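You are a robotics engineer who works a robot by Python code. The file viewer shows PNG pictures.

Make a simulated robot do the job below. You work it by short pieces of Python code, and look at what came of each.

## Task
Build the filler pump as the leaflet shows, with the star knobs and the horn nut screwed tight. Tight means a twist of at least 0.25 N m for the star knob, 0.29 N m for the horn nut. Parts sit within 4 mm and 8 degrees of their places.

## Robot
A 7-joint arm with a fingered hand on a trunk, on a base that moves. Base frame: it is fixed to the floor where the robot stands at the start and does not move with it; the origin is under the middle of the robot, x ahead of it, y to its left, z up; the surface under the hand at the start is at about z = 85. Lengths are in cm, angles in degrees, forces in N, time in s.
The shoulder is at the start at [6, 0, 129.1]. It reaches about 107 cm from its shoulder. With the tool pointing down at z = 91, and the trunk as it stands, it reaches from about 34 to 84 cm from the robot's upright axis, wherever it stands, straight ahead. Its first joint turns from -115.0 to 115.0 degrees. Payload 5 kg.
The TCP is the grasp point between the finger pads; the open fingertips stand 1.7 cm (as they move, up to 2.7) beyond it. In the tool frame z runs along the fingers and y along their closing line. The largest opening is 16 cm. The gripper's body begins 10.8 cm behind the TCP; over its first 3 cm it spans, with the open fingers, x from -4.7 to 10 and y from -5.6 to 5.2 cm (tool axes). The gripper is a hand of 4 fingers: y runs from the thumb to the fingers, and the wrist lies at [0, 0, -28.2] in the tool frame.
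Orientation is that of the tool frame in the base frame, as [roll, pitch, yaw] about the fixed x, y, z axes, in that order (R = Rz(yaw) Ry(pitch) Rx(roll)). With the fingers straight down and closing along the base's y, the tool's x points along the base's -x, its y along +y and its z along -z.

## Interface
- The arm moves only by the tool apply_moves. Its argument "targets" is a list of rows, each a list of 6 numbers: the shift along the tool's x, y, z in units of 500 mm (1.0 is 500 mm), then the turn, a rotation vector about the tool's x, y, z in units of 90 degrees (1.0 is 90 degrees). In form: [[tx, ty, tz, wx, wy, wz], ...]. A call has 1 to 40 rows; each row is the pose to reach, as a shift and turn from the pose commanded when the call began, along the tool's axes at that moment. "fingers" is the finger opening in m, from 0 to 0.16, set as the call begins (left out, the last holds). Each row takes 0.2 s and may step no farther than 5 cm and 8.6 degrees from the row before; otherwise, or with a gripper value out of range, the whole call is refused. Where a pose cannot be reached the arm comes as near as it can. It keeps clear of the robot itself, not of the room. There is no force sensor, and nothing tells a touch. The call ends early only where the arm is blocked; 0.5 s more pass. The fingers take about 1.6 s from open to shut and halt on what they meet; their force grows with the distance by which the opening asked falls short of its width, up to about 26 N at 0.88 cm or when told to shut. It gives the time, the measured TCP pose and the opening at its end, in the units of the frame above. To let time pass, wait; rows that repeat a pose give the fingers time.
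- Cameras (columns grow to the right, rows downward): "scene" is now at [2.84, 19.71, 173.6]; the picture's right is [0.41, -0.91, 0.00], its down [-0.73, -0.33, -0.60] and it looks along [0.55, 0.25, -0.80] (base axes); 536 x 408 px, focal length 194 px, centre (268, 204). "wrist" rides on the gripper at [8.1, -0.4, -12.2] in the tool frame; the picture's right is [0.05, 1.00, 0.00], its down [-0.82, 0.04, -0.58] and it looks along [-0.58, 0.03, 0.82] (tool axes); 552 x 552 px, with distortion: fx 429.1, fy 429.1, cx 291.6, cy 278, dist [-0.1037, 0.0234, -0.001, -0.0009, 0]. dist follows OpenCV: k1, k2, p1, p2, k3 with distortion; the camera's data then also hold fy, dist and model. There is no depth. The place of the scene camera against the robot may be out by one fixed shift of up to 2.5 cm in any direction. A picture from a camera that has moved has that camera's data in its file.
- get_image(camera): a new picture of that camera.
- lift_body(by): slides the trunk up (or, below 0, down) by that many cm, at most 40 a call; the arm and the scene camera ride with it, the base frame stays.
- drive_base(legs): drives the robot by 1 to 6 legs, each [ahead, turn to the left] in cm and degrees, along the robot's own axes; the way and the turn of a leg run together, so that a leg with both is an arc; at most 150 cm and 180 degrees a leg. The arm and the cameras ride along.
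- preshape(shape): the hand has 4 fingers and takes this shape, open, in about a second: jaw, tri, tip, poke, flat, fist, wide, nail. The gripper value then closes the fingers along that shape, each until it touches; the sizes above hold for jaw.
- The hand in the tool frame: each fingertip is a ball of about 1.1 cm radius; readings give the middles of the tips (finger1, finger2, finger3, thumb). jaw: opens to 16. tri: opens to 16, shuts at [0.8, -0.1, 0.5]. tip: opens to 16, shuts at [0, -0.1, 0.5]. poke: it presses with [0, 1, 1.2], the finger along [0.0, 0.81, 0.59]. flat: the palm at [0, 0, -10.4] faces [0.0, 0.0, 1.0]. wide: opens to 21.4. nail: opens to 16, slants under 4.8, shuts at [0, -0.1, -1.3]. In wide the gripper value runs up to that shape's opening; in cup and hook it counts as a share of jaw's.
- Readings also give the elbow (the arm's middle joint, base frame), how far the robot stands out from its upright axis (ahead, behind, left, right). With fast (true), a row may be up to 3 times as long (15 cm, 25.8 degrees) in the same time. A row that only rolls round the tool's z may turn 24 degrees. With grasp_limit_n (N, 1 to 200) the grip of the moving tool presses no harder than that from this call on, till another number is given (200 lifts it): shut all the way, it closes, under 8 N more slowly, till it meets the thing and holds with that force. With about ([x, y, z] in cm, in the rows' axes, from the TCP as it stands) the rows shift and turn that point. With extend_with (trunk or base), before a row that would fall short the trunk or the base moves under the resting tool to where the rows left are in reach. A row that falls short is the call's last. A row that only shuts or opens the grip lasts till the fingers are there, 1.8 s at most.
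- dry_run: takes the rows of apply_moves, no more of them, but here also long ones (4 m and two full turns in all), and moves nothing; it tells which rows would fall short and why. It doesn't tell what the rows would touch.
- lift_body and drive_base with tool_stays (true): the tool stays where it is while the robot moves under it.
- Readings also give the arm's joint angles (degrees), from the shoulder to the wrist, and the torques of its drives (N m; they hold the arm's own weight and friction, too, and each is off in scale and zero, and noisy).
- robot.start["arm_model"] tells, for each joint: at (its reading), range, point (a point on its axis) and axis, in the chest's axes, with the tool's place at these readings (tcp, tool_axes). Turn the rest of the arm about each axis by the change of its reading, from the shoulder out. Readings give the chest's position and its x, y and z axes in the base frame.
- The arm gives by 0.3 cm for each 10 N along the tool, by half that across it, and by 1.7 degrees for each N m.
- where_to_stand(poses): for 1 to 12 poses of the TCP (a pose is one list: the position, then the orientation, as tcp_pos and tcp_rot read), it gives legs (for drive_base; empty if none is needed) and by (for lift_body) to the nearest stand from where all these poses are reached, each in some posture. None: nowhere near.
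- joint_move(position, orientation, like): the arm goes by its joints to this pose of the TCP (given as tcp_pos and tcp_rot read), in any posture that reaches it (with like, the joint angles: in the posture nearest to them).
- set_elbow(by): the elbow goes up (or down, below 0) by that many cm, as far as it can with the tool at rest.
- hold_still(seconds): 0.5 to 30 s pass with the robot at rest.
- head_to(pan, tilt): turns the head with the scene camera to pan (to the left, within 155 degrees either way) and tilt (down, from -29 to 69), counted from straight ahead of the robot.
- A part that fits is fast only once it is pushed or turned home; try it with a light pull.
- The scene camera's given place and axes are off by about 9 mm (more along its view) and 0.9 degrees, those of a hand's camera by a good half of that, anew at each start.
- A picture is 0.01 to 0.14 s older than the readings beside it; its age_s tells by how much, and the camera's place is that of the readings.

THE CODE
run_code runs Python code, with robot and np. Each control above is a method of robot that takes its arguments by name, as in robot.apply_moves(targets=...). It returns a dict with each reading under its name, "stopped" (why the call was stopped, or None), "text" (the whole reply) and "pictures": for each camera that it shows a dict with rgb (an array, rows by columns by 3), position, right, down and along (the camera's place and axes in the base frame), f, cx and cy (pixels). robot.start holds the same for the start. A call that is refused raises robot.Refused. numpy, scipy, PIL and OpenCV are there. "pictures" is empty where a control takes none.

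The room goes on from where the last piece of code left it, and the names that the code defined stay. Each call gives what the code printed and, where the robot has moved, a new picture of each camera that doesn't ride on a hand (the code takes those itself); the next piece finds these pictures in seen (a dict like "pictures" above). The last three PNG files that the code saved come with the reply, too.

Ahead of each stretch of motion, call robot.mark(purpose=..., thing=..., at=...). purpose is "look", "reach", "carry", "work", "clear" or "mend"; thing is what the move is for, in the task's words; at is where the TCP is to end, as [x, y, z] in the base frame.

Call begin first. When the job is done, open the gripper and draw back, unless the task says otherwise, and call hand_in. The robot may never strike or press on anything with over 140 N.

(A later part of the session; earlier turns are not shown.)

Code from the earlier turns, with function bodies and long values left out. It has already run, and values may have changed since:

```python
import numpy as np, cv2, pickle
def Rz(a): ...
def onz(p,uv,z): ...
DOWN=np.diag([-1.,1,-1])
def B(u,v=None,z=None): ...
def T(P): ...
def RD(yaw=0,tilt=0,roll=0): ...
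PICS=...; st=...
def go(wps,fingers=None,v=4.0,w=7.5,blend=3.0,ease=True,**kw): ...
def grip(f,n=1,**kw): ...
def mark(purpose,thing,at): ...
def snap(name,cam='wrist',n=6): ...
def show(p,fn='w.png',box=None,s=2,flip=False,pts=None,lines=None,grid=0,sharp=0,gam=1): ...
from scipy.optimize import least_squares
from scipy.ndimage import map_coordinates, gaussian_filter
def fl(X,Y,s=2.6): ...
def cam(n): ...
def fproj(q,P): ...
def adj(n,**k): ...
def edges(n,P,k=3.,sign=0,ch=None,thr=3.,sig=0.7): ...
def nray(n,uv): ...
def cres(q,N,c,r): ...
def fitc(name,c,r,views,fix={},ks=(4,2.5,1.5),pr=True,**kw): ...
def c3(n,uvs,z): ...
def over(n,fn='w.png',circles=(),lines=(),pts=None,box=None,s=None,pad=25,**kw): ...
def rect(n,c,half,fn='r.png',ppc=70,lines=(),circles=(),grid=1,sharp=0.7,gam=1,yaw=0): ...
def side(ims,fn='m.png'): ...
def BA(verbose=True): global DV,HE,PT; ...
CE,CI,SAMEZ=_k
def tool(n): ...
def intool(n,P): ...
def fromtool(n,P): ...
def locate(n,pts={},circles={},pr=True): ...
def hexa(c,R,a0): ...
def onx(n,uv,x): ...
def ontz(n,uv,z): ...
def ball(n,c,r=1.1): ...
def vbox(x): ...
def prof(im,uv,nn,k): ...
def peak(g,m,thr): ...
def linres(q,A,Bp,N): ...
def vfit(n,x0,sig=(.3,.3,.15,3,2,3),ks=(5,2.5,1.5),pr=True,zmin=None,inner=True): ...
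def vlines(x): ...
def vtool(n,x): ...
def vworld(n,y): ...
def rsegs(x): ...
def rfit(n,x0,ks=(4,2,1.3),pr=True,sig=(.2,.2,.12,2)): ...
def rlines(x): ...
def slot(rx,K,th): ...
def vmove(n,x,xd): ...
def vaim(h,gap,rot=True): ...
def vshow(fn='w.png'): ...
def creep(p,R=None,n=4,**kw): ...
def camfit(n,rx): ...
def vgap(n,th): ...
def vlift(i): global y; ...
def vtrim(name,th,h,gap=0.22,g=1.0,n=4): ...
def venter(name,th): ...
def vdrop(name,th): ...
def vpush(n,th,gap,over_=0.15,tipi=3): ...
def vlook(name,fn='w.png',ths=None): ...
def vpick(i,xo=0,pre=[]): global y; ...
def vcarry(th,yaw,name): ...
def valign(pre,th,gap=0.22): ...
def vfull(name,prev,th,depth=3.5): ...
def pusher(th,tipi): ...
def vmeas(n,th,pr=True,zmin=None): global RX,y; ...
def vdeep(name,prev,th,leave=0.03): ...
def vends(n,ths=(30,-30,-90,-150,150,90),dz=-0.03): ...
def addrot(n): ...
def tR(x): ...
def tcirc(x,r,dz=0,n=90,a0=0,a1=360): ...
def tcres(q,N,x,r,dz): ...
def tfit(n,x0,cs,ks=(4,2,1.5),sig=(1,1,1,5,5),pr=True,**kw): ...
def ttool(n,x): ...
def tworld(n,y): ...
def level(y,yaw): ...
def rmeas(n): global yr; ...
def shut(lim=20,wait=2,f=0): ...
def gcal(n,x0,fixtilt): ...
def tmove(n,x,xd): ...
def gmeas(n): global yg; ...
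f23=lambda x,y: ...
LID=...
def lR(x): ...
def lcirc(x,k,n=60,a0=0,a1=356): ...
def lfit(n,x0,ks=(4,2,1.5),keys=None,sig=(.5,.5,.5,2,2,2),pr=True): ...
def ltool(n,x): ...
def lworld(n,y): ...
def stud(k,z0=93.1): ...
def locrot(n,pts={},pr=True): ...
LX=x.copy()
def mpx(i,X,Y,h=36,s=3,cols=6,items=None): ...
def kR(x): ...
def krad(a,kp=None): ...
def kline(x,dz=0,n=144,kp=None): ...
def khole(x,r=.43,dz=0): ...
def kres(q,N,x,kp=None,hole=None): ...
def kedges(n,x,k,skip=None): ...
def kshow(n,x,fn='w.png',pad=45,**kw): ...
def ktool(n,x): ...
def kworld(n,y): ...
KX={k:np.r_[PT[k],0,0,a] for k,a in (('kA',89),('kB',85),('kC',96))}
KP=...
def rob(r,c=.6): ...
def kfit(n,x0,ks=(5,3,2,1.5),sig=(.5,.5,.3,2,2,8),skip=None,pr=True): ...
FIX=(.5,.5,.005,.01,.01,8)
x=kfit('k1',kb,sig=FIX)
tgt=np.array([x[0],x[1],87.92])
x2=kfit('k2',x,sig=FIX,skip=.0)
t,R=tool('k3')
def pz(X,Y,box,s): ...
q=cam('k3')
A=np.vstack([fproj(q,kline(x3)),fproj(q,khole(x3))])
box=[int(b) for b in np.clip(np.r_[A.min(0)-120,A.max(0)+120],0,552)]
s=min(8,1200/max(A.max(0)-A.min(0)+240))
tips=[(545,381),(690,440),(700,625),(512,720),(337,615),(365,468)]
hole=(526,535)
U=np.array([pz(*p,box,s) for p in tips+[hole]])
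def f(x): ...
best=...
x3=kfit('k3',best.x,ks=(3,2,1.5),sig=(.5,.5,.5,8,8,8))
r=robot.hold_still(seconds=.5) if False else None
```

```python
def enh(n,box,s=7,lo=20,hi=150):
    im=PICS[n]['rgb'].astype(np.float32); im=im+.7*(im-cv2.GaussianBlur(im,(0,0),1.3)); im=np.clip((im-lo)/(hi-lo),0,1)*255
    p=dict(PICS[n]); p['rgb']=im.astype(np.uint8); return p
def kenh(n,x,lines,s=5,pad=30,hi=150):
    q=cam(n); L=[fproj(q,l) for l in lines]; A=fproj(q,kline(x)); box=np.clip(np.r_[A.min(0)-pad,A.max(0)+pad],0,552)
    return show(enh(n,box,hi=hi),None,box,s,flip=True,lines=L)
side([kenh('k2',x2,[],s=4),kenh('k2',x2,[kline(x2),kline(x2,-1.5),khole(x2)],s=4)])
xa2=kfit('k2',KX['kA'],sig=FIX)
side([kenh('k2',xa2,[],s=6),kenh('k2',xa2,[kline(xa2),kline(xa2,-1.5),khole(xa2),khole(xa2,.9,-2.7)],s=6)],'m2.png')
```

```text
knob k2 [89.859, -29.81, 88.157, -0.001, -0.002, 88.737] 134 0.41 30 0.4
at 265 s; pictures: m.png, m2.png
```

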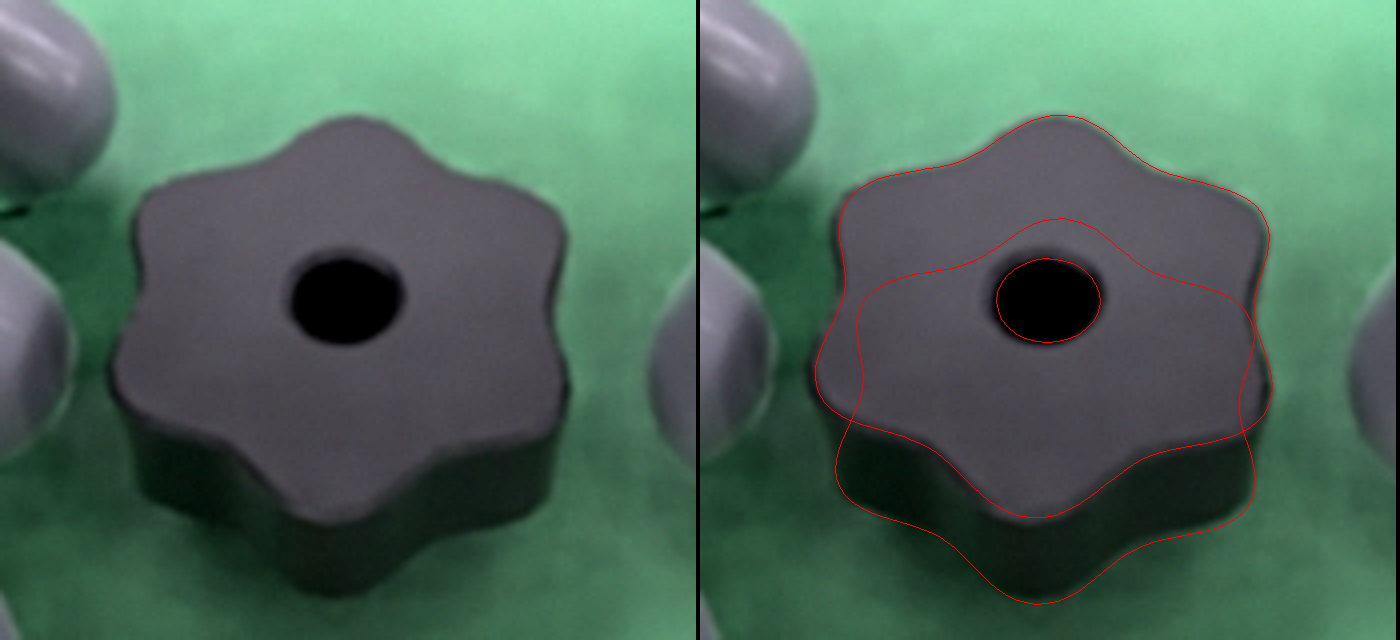

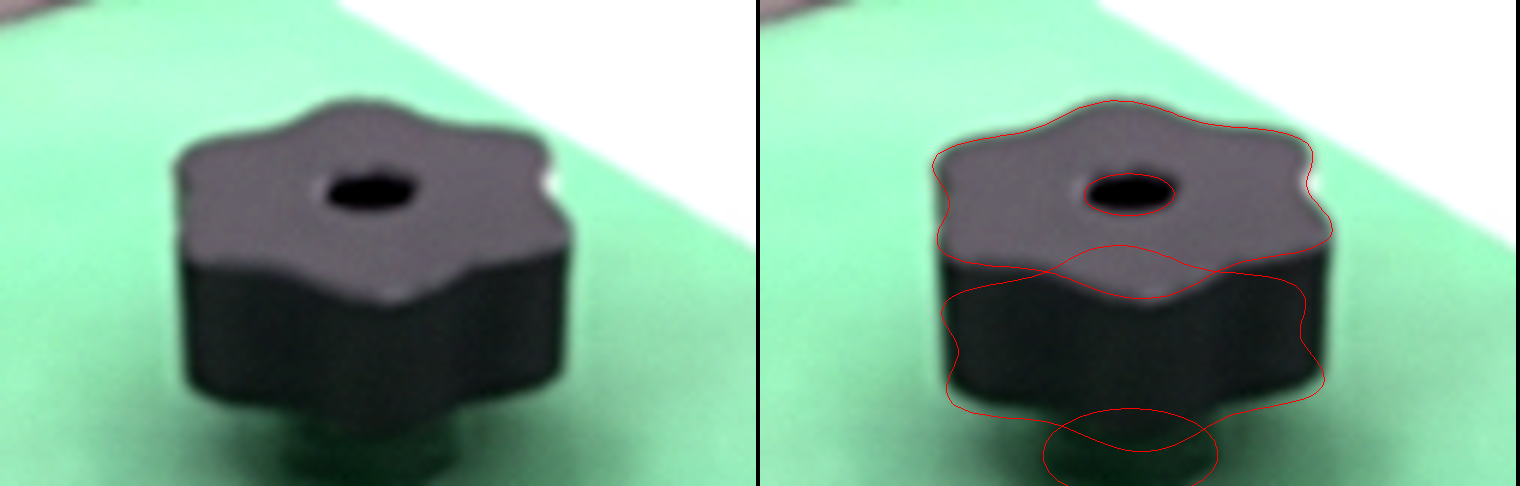

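```python
src='''
KT=1.42; KH=.42
def kbot(n,x):
    q=cam(n); d=(q['position']-x[:3])@kR(x); a=np.arctan2(d[1],d[0])+np.radians(np.linspace(-68,68,56)); r=krad(a)
    return np.c_[r*np.cos(a),r*np.sin(a),np.full(len(a),-KT)]@kR(x).T+x[:3]
def kdown(x,dz):
    y=np.array(x,float); y[:3]-=kR(x)[:,2]*dz; return y
def kall(n,x,k):
    E,H=kedges(n,x,k); Bt=edges(n,kbot(n,x),k,thr=1.5); return E,H,Bt
def kfit2(n,x0,ks=(4,2.5,1.5,1.5),sig=(.5,.5,.3,5,5,8),pr=True):
    q=cam(n); x0=np.array(x0,float); x=x0.copy()
    for k in ks:
        E,H,Bt=kall(n,x,k); N,M,K=nray(n,E),nray(n,H),nray(n,Bt)
        x=least_squares(lambda x:np.r_[rob(kres(q,N,x))/.3*np.sqrt(30/len(N)),rob(kres(q,M,x,hole=KH))/.3*np.sqrt(6/len(M)),rob(kres(q,K,kdown(x,KT)))/.3*np.sqrt(14/len(K)),(x-x0)/np.array(sig)],x).x
    md=lambda r:round(float(np.median(np.abs(r))),2)
    if pr: print('knob',n,np.round(x,3).tolist(),(len(N),md(kres(q,N,x))),(len(M),md(kres(q,M,x,hole=KH))),(len(K),md(kres(q,K,kdown(x,KT)))))
    return x
def klines(n,x): return [kline(x),khole(x),kbot(n,x)]
'''
open('h10.py','a').write(src); exec(src)
for i in range(2):
    E,H,Bt=kall('k2',x2,2); q=cam('k2'); N,M,K=[nray('k2',e) for e in (E,H,Bt)]
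    def f(p):
        x=np.r_[p[:2],88.15,0,0,p[2]]
        return np.r_[kres(q,N,x,p[3:6]),kres(q,M,x,hole=p[6]),kres(q,K,kdown(x,p[7]),p[3:6])]
    p=least_squares(f,np.r_[x2[:2],x2[5],KP,KH,KT],loss='cauchy',f_scale=.6).x; print(np.round(p,3))
    x2=np.r_[p[:2],88.15,0,0,p[2]]; KP=list(p[3:6]); KH,KT=p[6:]
kfit2('k2',x2); kfit2('k1',x2); x3=kfit2('k3',x3); y3=ktool('k3',x3); print(y3)
```

```text
[ 76.5  -20.19  81.18   1.88   0.17   0.     0.43   1.39]
[ 76.5  -20.19  81.2    1.88   0.17   0.     0.43   1.39]
knob k2 [76.489, -20.203, 88.155, 1.741, -0.809, 81.754] (133, 0.3) (29, 0.76) (49, 0.21)
knob k1 [76.41, -20.31, 88.309, 1.932, 1.77, 81.51] (137, 0.21) (25, 0.75) (56, 0.12)
knob k3 [76.922, -19.686, 88.245, -4.559, 3.638, -37.996] (108, 0.31) (29, 0.74) (44, 0.18)
(array([-0.06,  0.76, -0.44]), array([[-1.  ,  0.01,  0.01],
       [ 0.01,  0.99,  0.1 ],
       [-0.01,  0.1 , -0.99]]))
at 265 s; pictures: none, as the robot has not moved
```

```python
mark('mend','star knob',st.p)
r=grip(2.3,n=3,grasp_limit_n=7); print(r['fingertips'])
snap('k4'); 
x4=kfit2('k4',(x3+x2-[0,0,0,0,0,120])/2,ks=(9,6,4,2.5,1.5)); y4=ktool('k4',x4); print(y4)
over('k4','w.png',lines=klines('k4',x4),pad=90,sharp=.7,gam=.6)
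```

```text
t=266.5 T [ 76.38 -20.36  87.88] err [-0.09 -0.01 -0.04] rot err [ 0.19  0.23 -0.05] w 2.75 stop None
   q [ 29.6  59.4  20.8  90.  -41.8  42.6 -80.9] tau [  0.5  -26.86   3.27  -7.6   -0.08  -0.06  -0.12]
[[3.01, 1.97, 0.56], [0.04, 2.82, 0.71], [-3.03, 1.97, 0.51], [0.04, -2.66, 0.38]]
knob k4 [76.542, -20.096, 88.207, 1.466, -0.409, -37.926] (110, 0.22) (28, 0.76) (41, 0.2)
(array([-0.01,  0.18, -0.41]), array([[-1.  ,  0.01, -0.  ],
       [ 0.01,  1.  , -0.02],
       [ 0.  , -0.02, -1.  ]]))
at 266 s; pictures: scene, w.png
```

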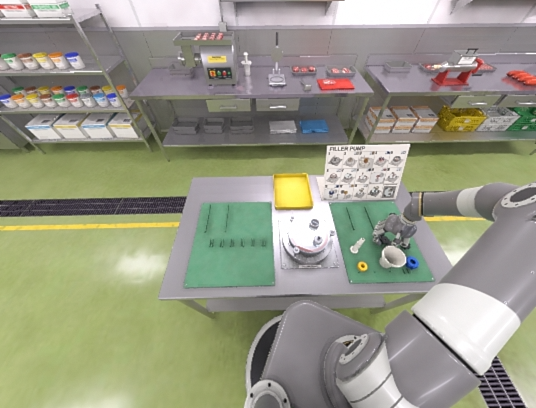

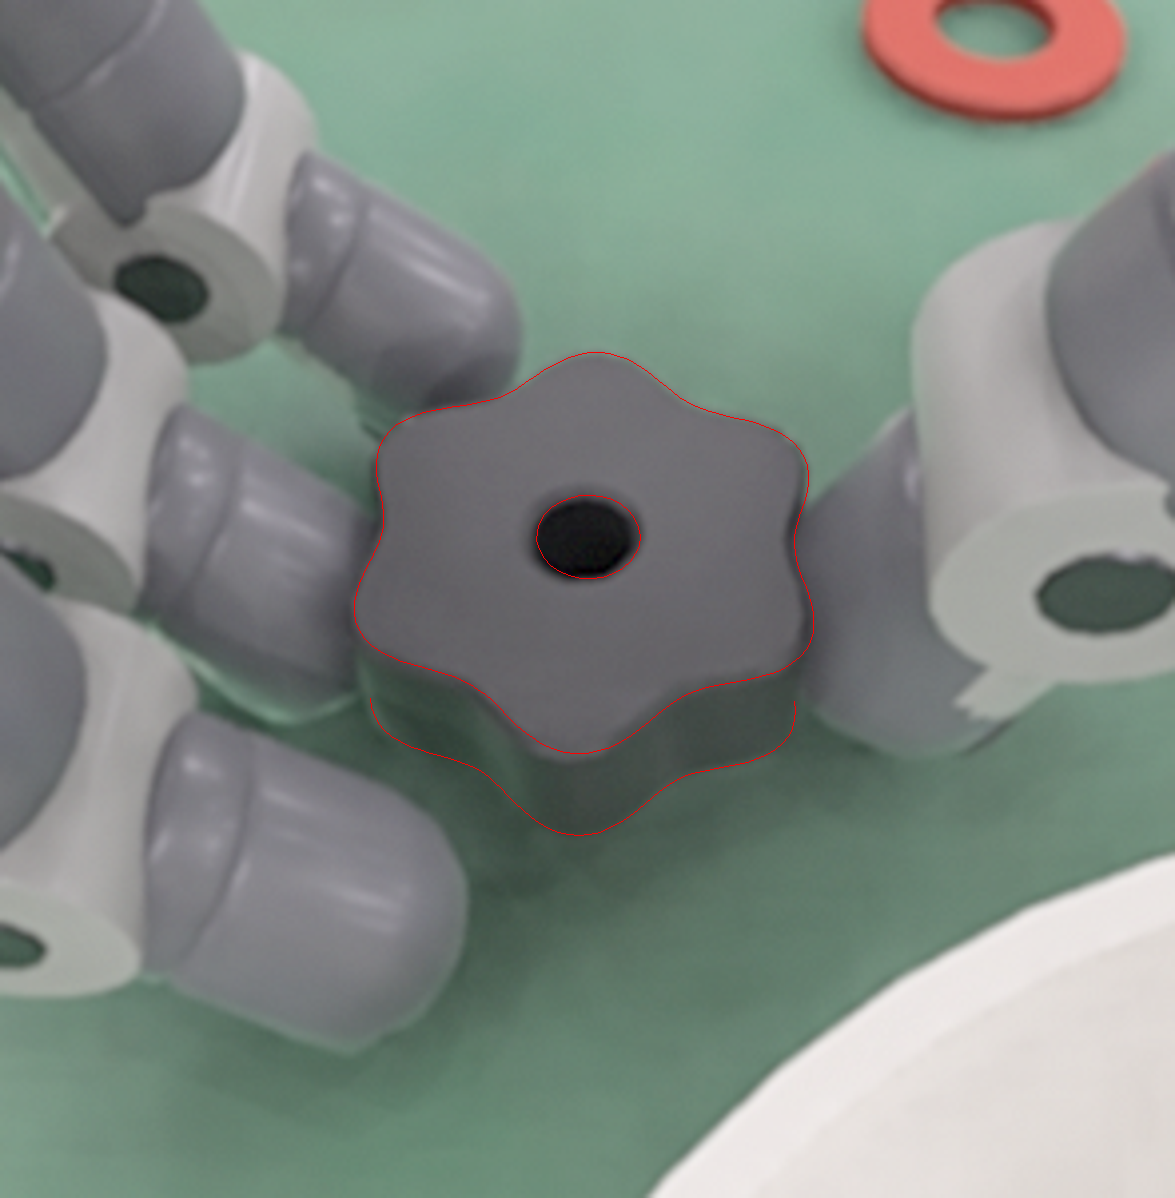

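```python
sR=PT['sR']; p=T(st.p).copy()
mark('carry','star knob',B(sR[0],sR[1],97.5))
r=go([(B(p+[0,0,3]),None)],v=1.5)
snap('k5'); x5=kfit2('k5',kworld('k5',y4)); y5=ktool('k5',x5); print(y5, r['fingertips'])
q=cam('c8')
print('studs in c8',onz(q,[fl(203,1376),fl(1160,1335)],95.98),PT['sFL'],PT['sNL'])
side([over('c8',None,lines=stud(k,94.25)[:1],pad=45,s=4,sharp=.7) for k in('sR','sFL','sNL')])
```

```text
t=267.6 T [ 76.41 -20.37  90.86] err [-0.06 -0.02 -0.06] rot err [ 0.19  0.23 -0.05] w 2.75 stop None
   q [ 30.3  56.1  21.7  91.3 -41.2  45.  -82.3] tau [  1.09 -28.87   4.19  -7.45   0.2    0.05  -0.03]
knob k5 [76.578, -20.217, 91.234, 1.077, -0.534, -37.788] (124, 0.28) (29, 0.64) (56, 0.17)
(array([-0.03,  0.15, -0.36]), array([[-1.  ,  0.01, -0.  ],
       [ 0.01,  1.  , -0.02],
       [ 0.  , -0.02, -1.  ]])) [[3.01, 1.97, 0.56], [0.04, 2.82, 0.71], [-3.03, 1.97, 0.51], [0.04, -2.66, 0.38]]
studs in c8 [[86.18 23.63 95.98]
 [70.02 23.69 95.98]] [86.18 23.63 95.98] [70.03 23.7  95.97]
at 268 s; pictures: scene, m.png
```

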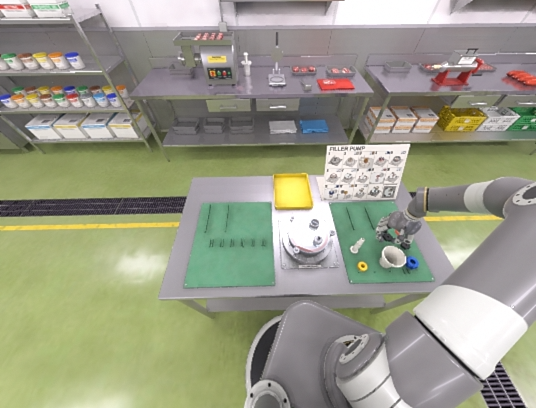

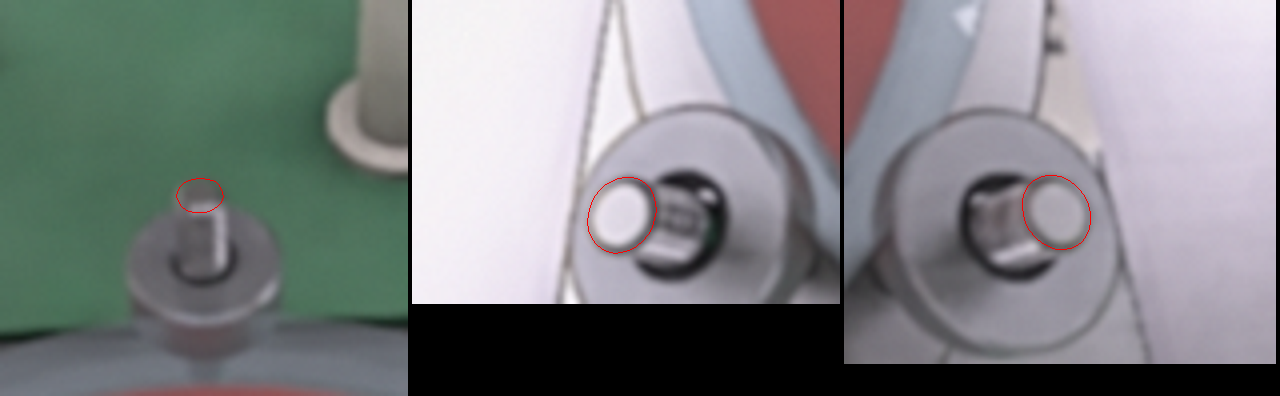

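```python
def kover(y,top,yaw):
    "TCP (base) that puts the held knob's top centre at top (table)"
    return B(np.array(top)-Rz(yaw)@DOWN@y[0])
p=T(st.p).copy(); Y0=62
r=go([(B(p[0]+.5,p[1]+1,101.5),RD(-30)),(B(78,3,102),RD(50)),(kover(y5,[sR[0],sR[1],99.4],Y0),RD(Y0))],v=4,w=8)
snap('k6'); x6=kfit2('k6',kworld('k6',y5)); y6=ktool('k6',x6); print(y6)
print(r['joints allow a turn about the tool\'s z of'])
over('k6','w.png',lines=klines('k6',x6)+[lcirc(LX,k) for k in ('inI','inO','spI','lugR')]+stud('sR',94.25)+stud('sFL',94.25),box=(0,0,552,552),s=2.6,sharp=.7)
```

```text
t=271.2 T [78.23  6.21 99.13] err [ 0.1  -0.08  0.09] rot err [-0. -0.  0.] w 2.75 stop None
   q [  24.8   44.    44.6  114.9  -60.2   48.  -139.9] tau [  0.67 -21.09   7.07  -6.22  -0.06   0.14  -0.02]
knob k6 [78.125, 6.435, 99.484, 1.039, -1.58, 61.693] (113, 0.29) (30, 0.3) (54, 0.21)
(array([-0.02,  0.18, -0.32]), array([[-1.  , -0.01,  0.03],
       [-0.  ,  1.  ,  0.02],
       [-0.03,  0.02, -1.  ]]))
[360.0, -30.0]
at 271 s; pictures: scene, w.png
```

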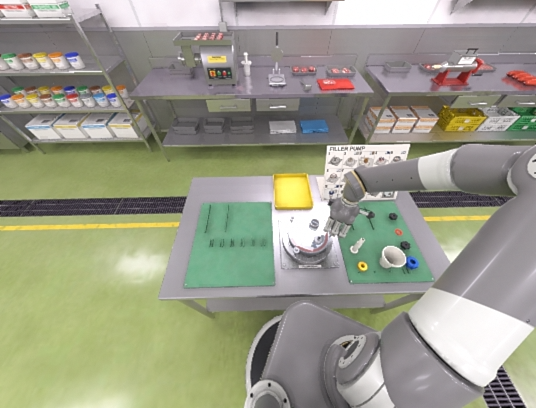

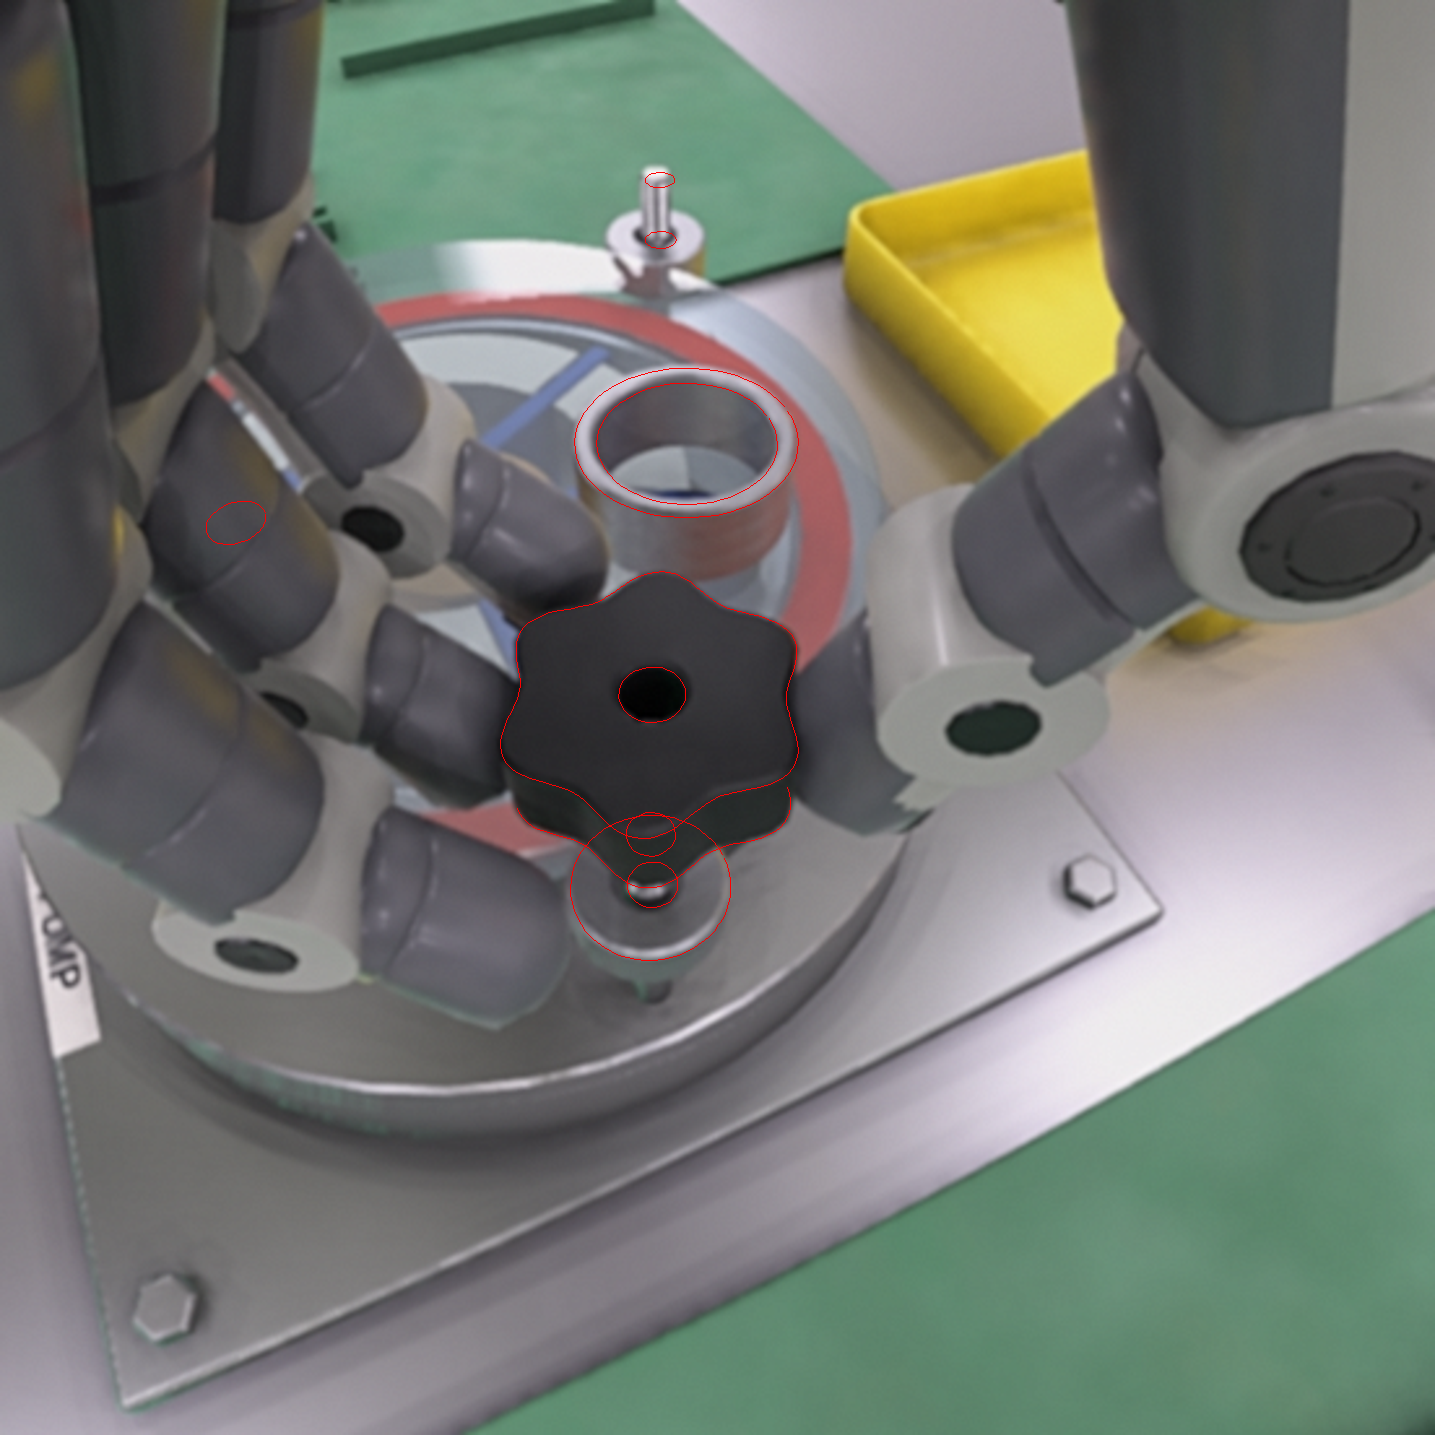

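```python
for k in ('inI','inO','spI','lugR'):
    c=lcirc(LX,k).mean(0); fitc(k,c,LID[k][1],{'c7':None,'c8':None},ks=(3,2,1.5))
fitc('lugFL',[86.15,23.63,94.25],1.33,{'c8':None},fix={'z':CI['lugR'][2]}); fitc('lugNL',[70.05,23.7,94.25],1.33,{'c8':None},fix={'z':CI['lugR'][2]})
PT['bNR']=onz(cam('c8'),fl(1007,756),86.1); print(PT['bNR'],onz(cam('c8'),fl(313,783),86.1),PT['bFR'])
locate('k6',{'sFL':fl(657,173),'bFR':fl(1092,881),'bNR':fl(162,1306)},{'inI':None,'inO':None,'lugR':[(150,330)]})
x6=kfit2('k6',kworld('k6',y5),sig=(.5,.5,.05,.5,.5,5)); print(ktool('k6',x6)[0], x6[:2]-sR[:2])
over('k6','w.png',lines=klines('k6',x6)+stud('sR',94.25)+stud('sFL',94.25),circles=['inI','inO','lugR','lugFL'],pts=[PT['bFR'],PT['bNR']],box=(0,0,552,552),s=2.6,sharp=.7)
```

```text
inI [82.283, 13.878, 96.21, 1.806] {'c7': (57, 59, 0.16), 'c8': (78, 87, 0.24)}
inO [82.272, 13.904, 96.246, 2.203] {'c7': (80, 85, 0.24), 'c8': (51, 69, 0.24)}
spI [73.734, 13.881, 97.671, 0.545] {'c7': (89, 89, 0.25), 'c8': (89, 89, 0.05)}
lugR [77.982, 6.361, 94.204, 1.362] {'c7': (79, 85, 0.15), 'c8': (82, 87, 0.23)}
lugFL [86.187, 23.589, 94.204, 1.334] {'c8': (38, 51, 0.37)}
lugNL [69.972, 23.677, 94.204, 1.368] {'c8': (69, 73, 0.12)}
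[66.52  5.43 86.1 ] [89.57  5.33 86.1 ] [89.54  5.34 86.1 ]
dv k6 [ 0.04 -0.07 -0.12 -0.   -0.07  0.05]
knob k6 [78.206, 6.354, 99.39, 0.858, 1.152, 62.928] (117, 0.26) (29, 0.53) (54, 0.23)
[-0.03  0.14 -0.35] [ 0.19 -0.03]
at 271 s; pictures: w.png
```

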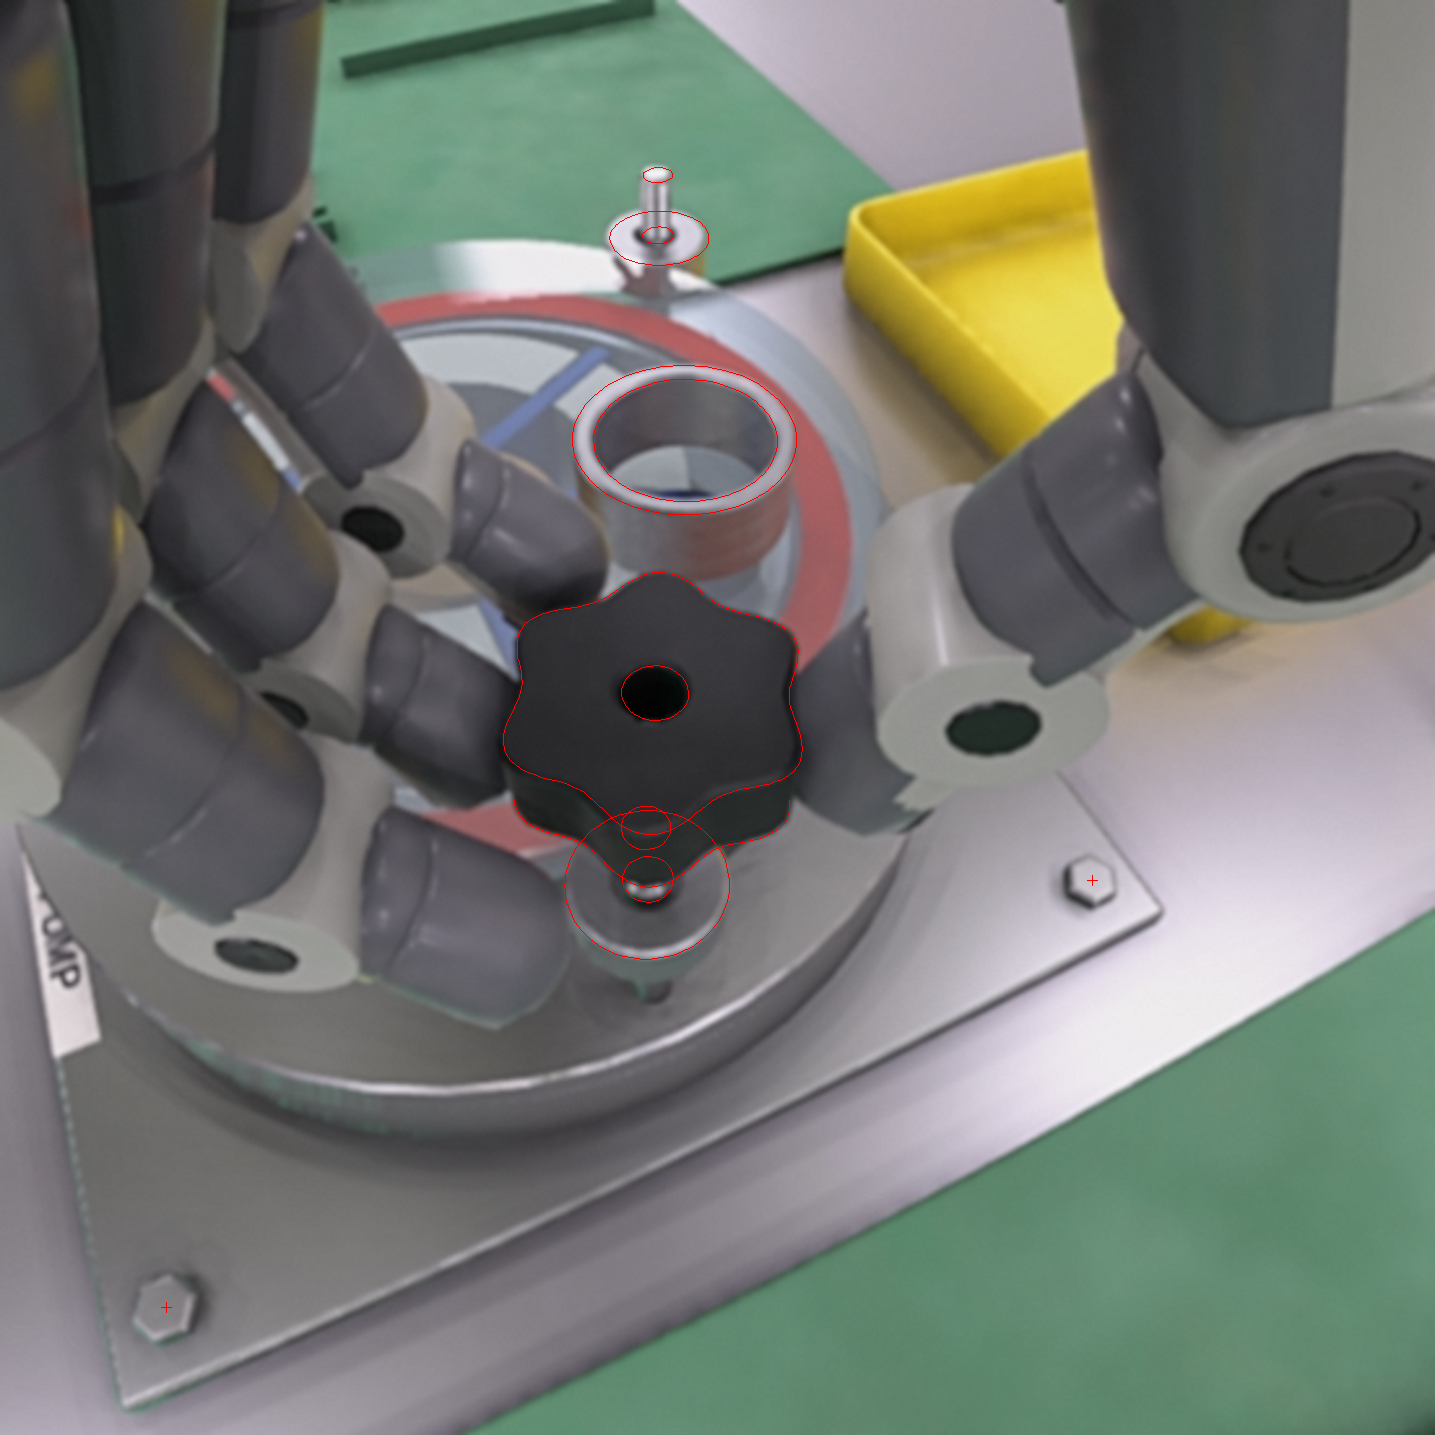

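```python
def findpt(n,n0,uv0,P,h=9):
    "track landmark P from picture n0 (at uv0) to n, for small moves"
    g=fproj(cam(n),P)[0]-fproj(cam(n0),P)[0]+uv0; a=PICS[n0]['rgb'].astype(np.float32); b=PICS[n]['rgb'].astype(np.float32)
    t=cv2.getRectSubPix(a,(2*h+1,2*h+1),tuple(map(float,uv0))); w=cv2.getRectSubPix(b,(2*h+13,2*h+13),tuple(map(float,g)))
    m=cv2.matchTemplate(w,t,cv2.TM_CCOEFF_NORMED); j,i=np.unravel_index(m[1:-1,1:-1].argmax(),m[1:-1,1:-1].shape); i+=1;j+=1
    sub=lambda a,b,c:.5*(a-c)/(a-2*b+c)
    return g+[i-6+sub(*m[j,i-1:i+2]),j-6+sub(*m[j-1:j+2,i])]
UV={'k6':{'sFL':fl(657,173),'bFR':fl(1092,881),'bNR':fl(162,1306)}}
def reloc(n,n0,circles):
    UV[n]={a:findpt(n,n0,uv,PT[a]) for a,uv in UV[n0].items()}; locate(n,UV[n],circles)
p=T(st.p).copy()
r=creep(B(p+[-.15,.02,-.5]),n=5)
CR={'inI':None,'inO':None,'lugR':[(150,330)]}
snap('k7'); reloc('k7','k6',CR)
y6=ktool('k6',x6); x7=kfit2('k7',kworld('k7',y6),sig=(.5,.5,.05,.5,.5,5)); print(ktool('k7',x7)[0], x7[:2]-sR[:2])
```

```text
t=272.5 T [77.95  6.29 98.62] err [-0.04 -0.03  0.08] rot err [ 0.09 -0.05 -0.1 ] w 2.75 stop None
   q [  24.7   44.2   44.1  115.6  -60.5   47.1 -138.9] tau [  1.18 -22.95   7.01  -6.78  -0.08   0.08   0.06]
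dv k7 [-0.05 -0.17  0.11  0.22 -0.23  0.02]
knob k7 [77.765, 6.287, 98.96, 1.095, 0.845, 62.864] (112, 0.26) (30, 0.55) (55, 0.31)
[-0.02  0.14 -0.36] [-0.25 -0.1 ]
at 273 s; pictures: scene
```

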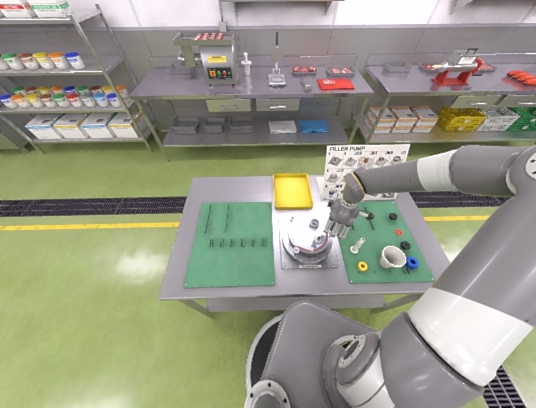

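```python
print(UV['k6'],UV['k7'])
over('k7','w.png',lines=klines('k7',x7)+stud('sR',94.25)+stud('sFL',94.25),circles=['inI','inO','lugR','lugFL'],pts=[PT['bFR'],PT['bNR']],box=(0,0,552,552),s=2.6,sharp=.7)
```

```text
{'sFL': array([298.58, 484.76]), 'bFR': array([131.25, 212.41]), 'bNR': array([488.99,  48.93])} {'sFL': array([293.46, 492.17]), 'bFR': array([123.61, 217.02]), 'bNR': array([485.43,  51.38])}
at 273 s; pictures: w.png
```

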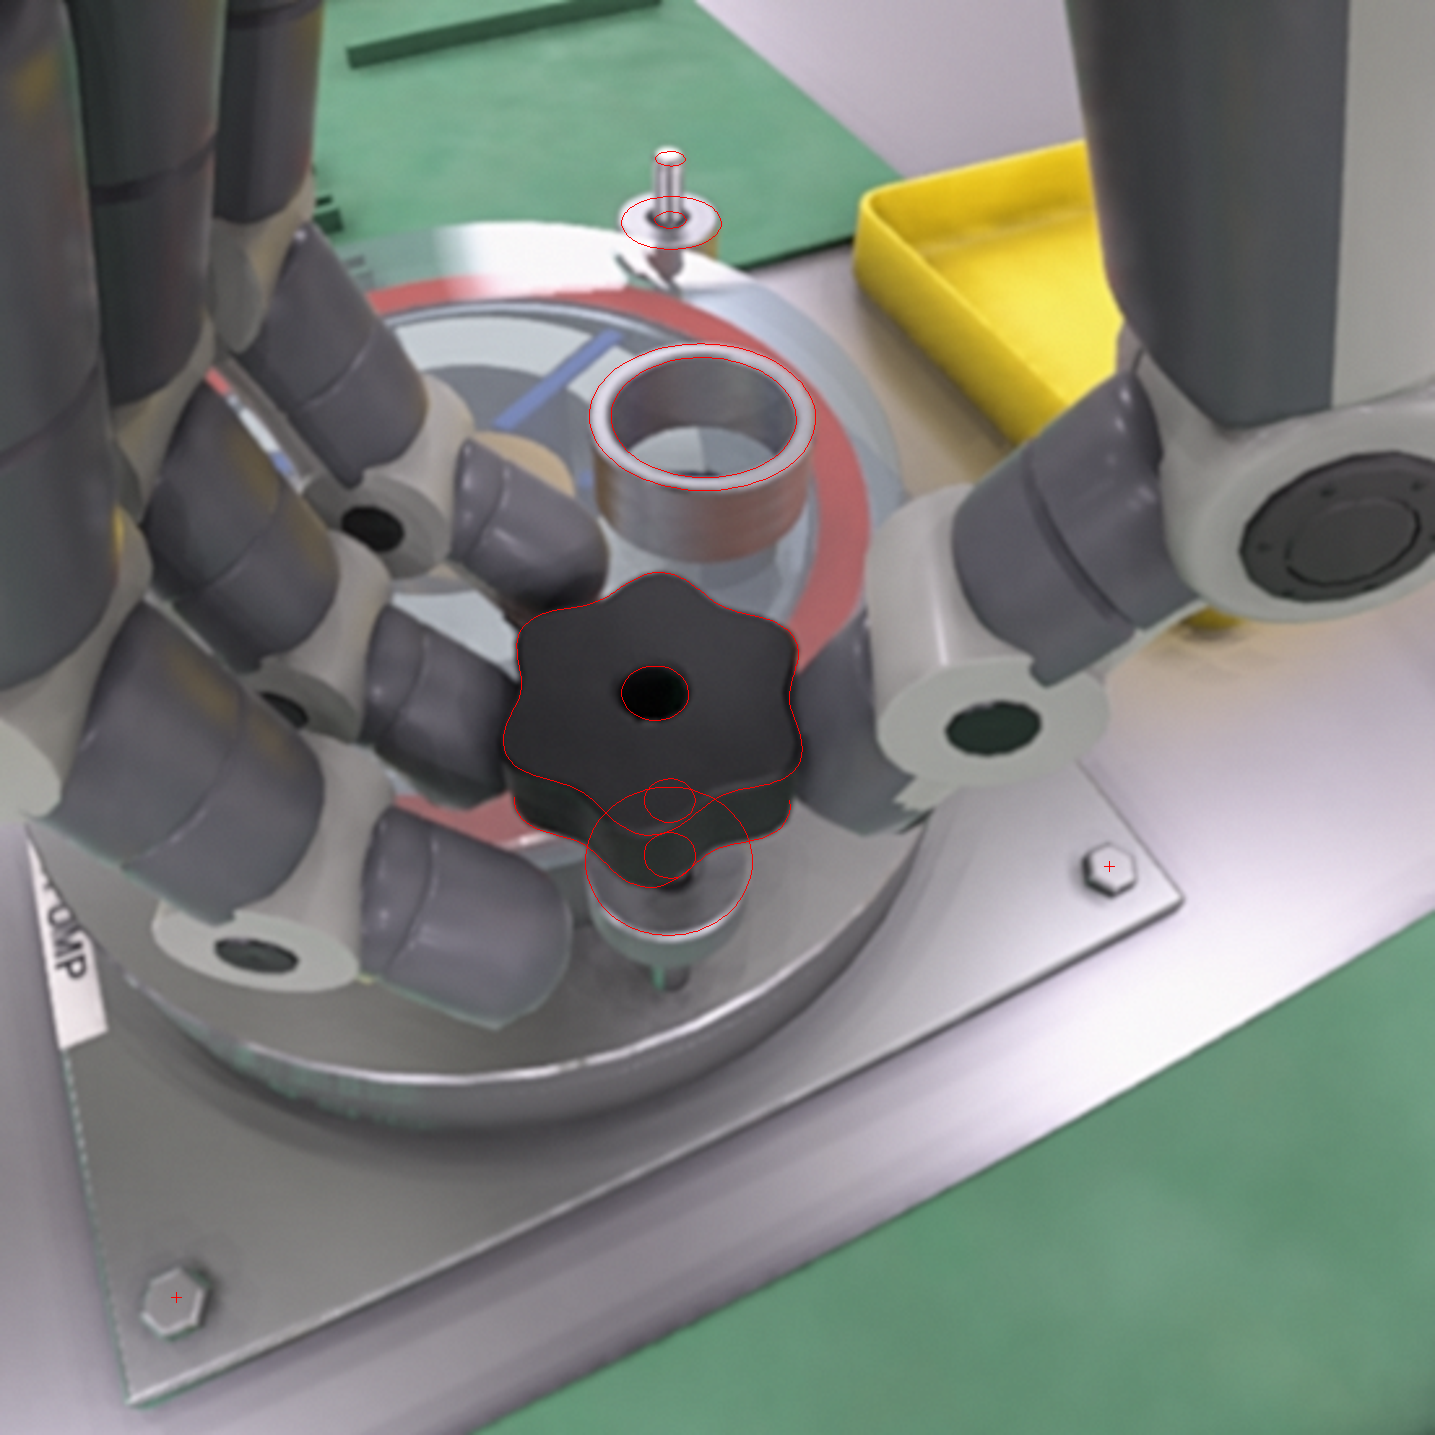

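```python
p=T(st.p).copy()
r=creep(B(p+[.12,.05,-.1]),n=5)
snap('k8'); reloc('k8','k7',CR)
x8=kfit2('k8',kworld('k8',y6),sig=(.5,.5,.05,.5,.5,5)); print(ktool('k8',x8)[0], x8[:2]-sR[:2])
```

```text
t=273.6 T [78.06  6.49 98.35] err [-0.04  0.13 -0.09] rot err [-0.05 -0.09 -0.2 ] w 2.75 stop None
   q [  24.4   44.4   43.9  115.4  -60.7   47.  -138.7] tau [ -0.03 -21.31   7.05  -6.12  -0.04  -0.12   0.12]
dv k8 [ 0.04 -0.16  0.04 -0.02 -0.07  0.17]
knob k8 [77.972, 6.481, 98.721, 0.842, 1.168, 62.916] (114, 0.29) (30, 0.56) (54, 0.31)
[-0.03  0.14 -0.36] [-0.04  0.1 ]
at 274 s; pictures: scene
```

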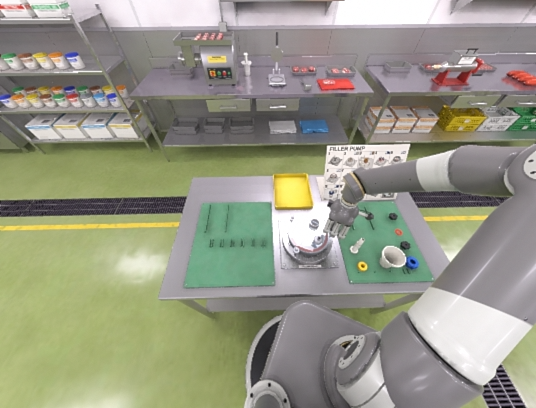

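```python
p=T(st.p).copy()
r=creep(B(p+[0,-.03,-.6]),n=5)
snap('k9'); reloc('k9','k8',CR)
x9=kfit2('k9',kworld('k9',y6),sig=(.5,.5,.2,3,3,5)); print(ktool('k9',x9)[0], x9[:2]-sR[:2], r['fingertips'])
over('k9','w.png',lines=klines('k9',x9),circles=['lugR'],pad=70,sharp=.7,gam=.6)
```

```text
t=274.9 T [78.17  6.33 97.8 ] err [ 0.07  0.   -0.04] rot err [ 0.18  0.13 -0.1 ] w 2.8 stop None
   q [  23.9   45.1   43.3  115.2  -61.2   46.4 -138.1] tau [ -0.82 -21.31   6.93  -6.08   0.1   -0.08   0.08]
dv k9 [-0.09 -0.19  0.12  0.15 -0.22  0.08]
knob k9 [77.895, 6.305, 98.21, 0.035, -0.944, 61.755] (112, 0.34) (28, 0.34) (55, 0.21)
[-0.04  0.17 -0.33] [-0.12 -0.08] [[3.01, 1.97, 0.56], [0.04, 2.82, 0.71], [-3.03, 1.97, 0.51], [0.04, -2.66, 0.38]]
at 275 s; pictures: scene, w.png
```

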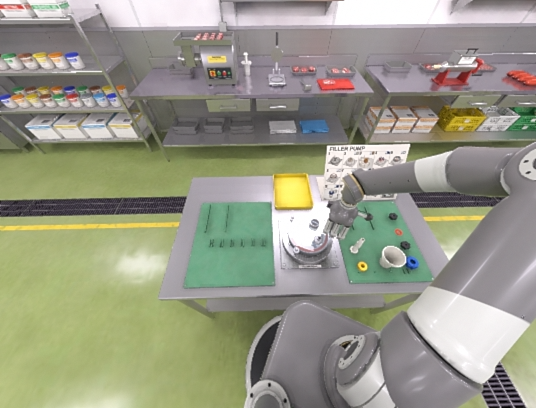

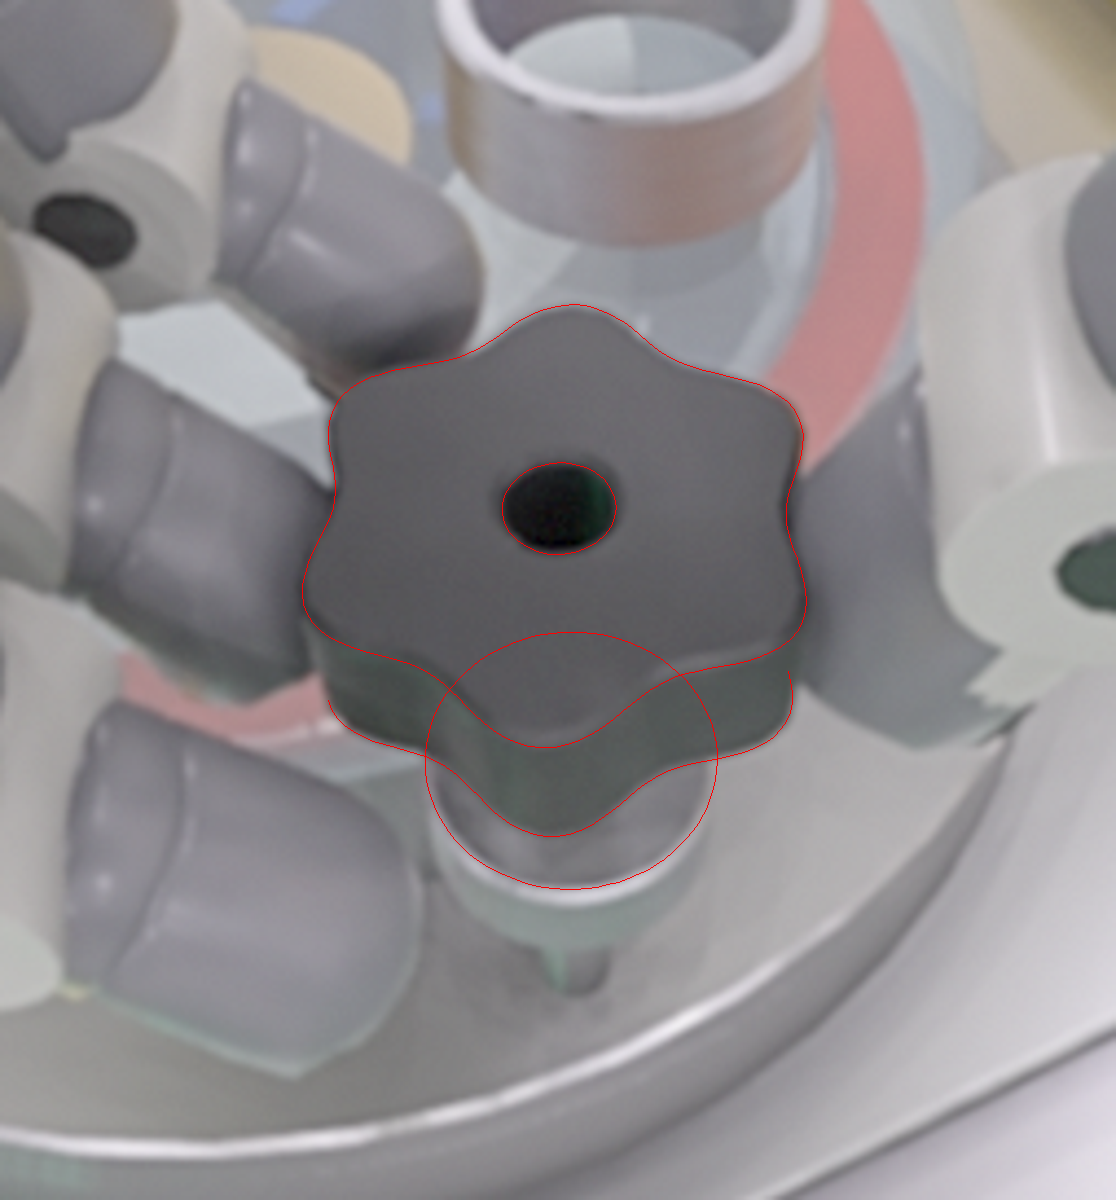

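```python
def holepx(n,g=None):
    im=gaussian_filter(PICS[n]['rgb'].astype(float).mean(2),1.0)
    g=fproj(cam(n),fromtool(n,y6[0]))[0] if g is None else g; i,j=int(g[0]),int(g[1]); h=24
    w=im[j-h:j+h+1,i-h:i+h+1]; th=(np.percentile(w,3)+np.median(w))/2; m=np.clip((th-w)/(th-np.percentile(w,3))+.5,0,1); m[m<.2]=0
    Y,X=np.mgrid[-h:h+1,-h:h+1]; return np.array([i+(m*X).sum()/m.sum(),j+(m*Y).sum()/m.sum()])
print([holepx(n) for n in('k5','k6','k7','k8','k9')])
CR={'inI':None,'inO':None}
for i in range(2):
    p=T(st.p).copy(); r=creep(B(p+[0,0,-.35]),n=3); n='k1%d'%i
    snap(n); h=holepx(n); print(h,r['fingertips'])
    if np.linalg.norm(h-holepx('k9'))>1.5: break
reloc(n,'k9',CR); x9=kfit2(n,kworld(n,y6),sig=(.5,.5,.2,3,3,5)); print(ktool(n,x9)[0], x9[:2]-sR[:2])
over(n,'w.png',lines=klines(n,x9),circles=['lugR'],pad=70,sharp=.7,gam=.6)
```

```text
[array([300.84, 284.44]), array([300.58, 284.43]), array([300.61, 284.42]), array([300.61, 284.39]), array([300.37, 284.75])]
t=275.7 T [78.06  6.26 97.5 ] err [-0.04 -0.07  0.01] rot err [ 0.18  0.13 -0.1 ] w 2.8 stop None
   q [  23.7   45.4   43.   115.1  -61.4   46.2 -137.9] tau [ -0.18 -20.92   6.02  -6.62   0.05  -0.12  -0.03]
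[300.44 284.8 ] [[3.01, 1.97, 0.56], [0.04, 2.82, 0.71], [-3.03, 1.97, 0.51], [0.04, -2.66, 0.38]]
t=276.4 T [78.13  6.36 97.1 ] err [ 0.03  0.03 -0.04] rot err [ 0.   0.  -0.1] w 2.74 stop None
   q [  23.5   45.8   42.6  115.   -61.7   45.8 -137.5] tau [ -1.4  -20.34   7.45  -5.07   0.19  -0.47  -0.18]
[299.21 284.27] [[3.01, 1.97, 0.56], [-0.07, 2.71, 0.7], [-3.03, 1.97, 0.51], [-0.07, -2.81, 0.41]]
dv k11 [ 0.08 -0.06  0.01  0.02 -0.1   0.17]
knob k11 [78.053, 6.344, 97.456, 0.909, 2.259, 63.077] (126, 0.26) (26, 0.55) (41, 0.22)
[-0.01  0.09 -0.37] [ 0.04 -0.04]
at 276 s; pictures: scene, w.png
```

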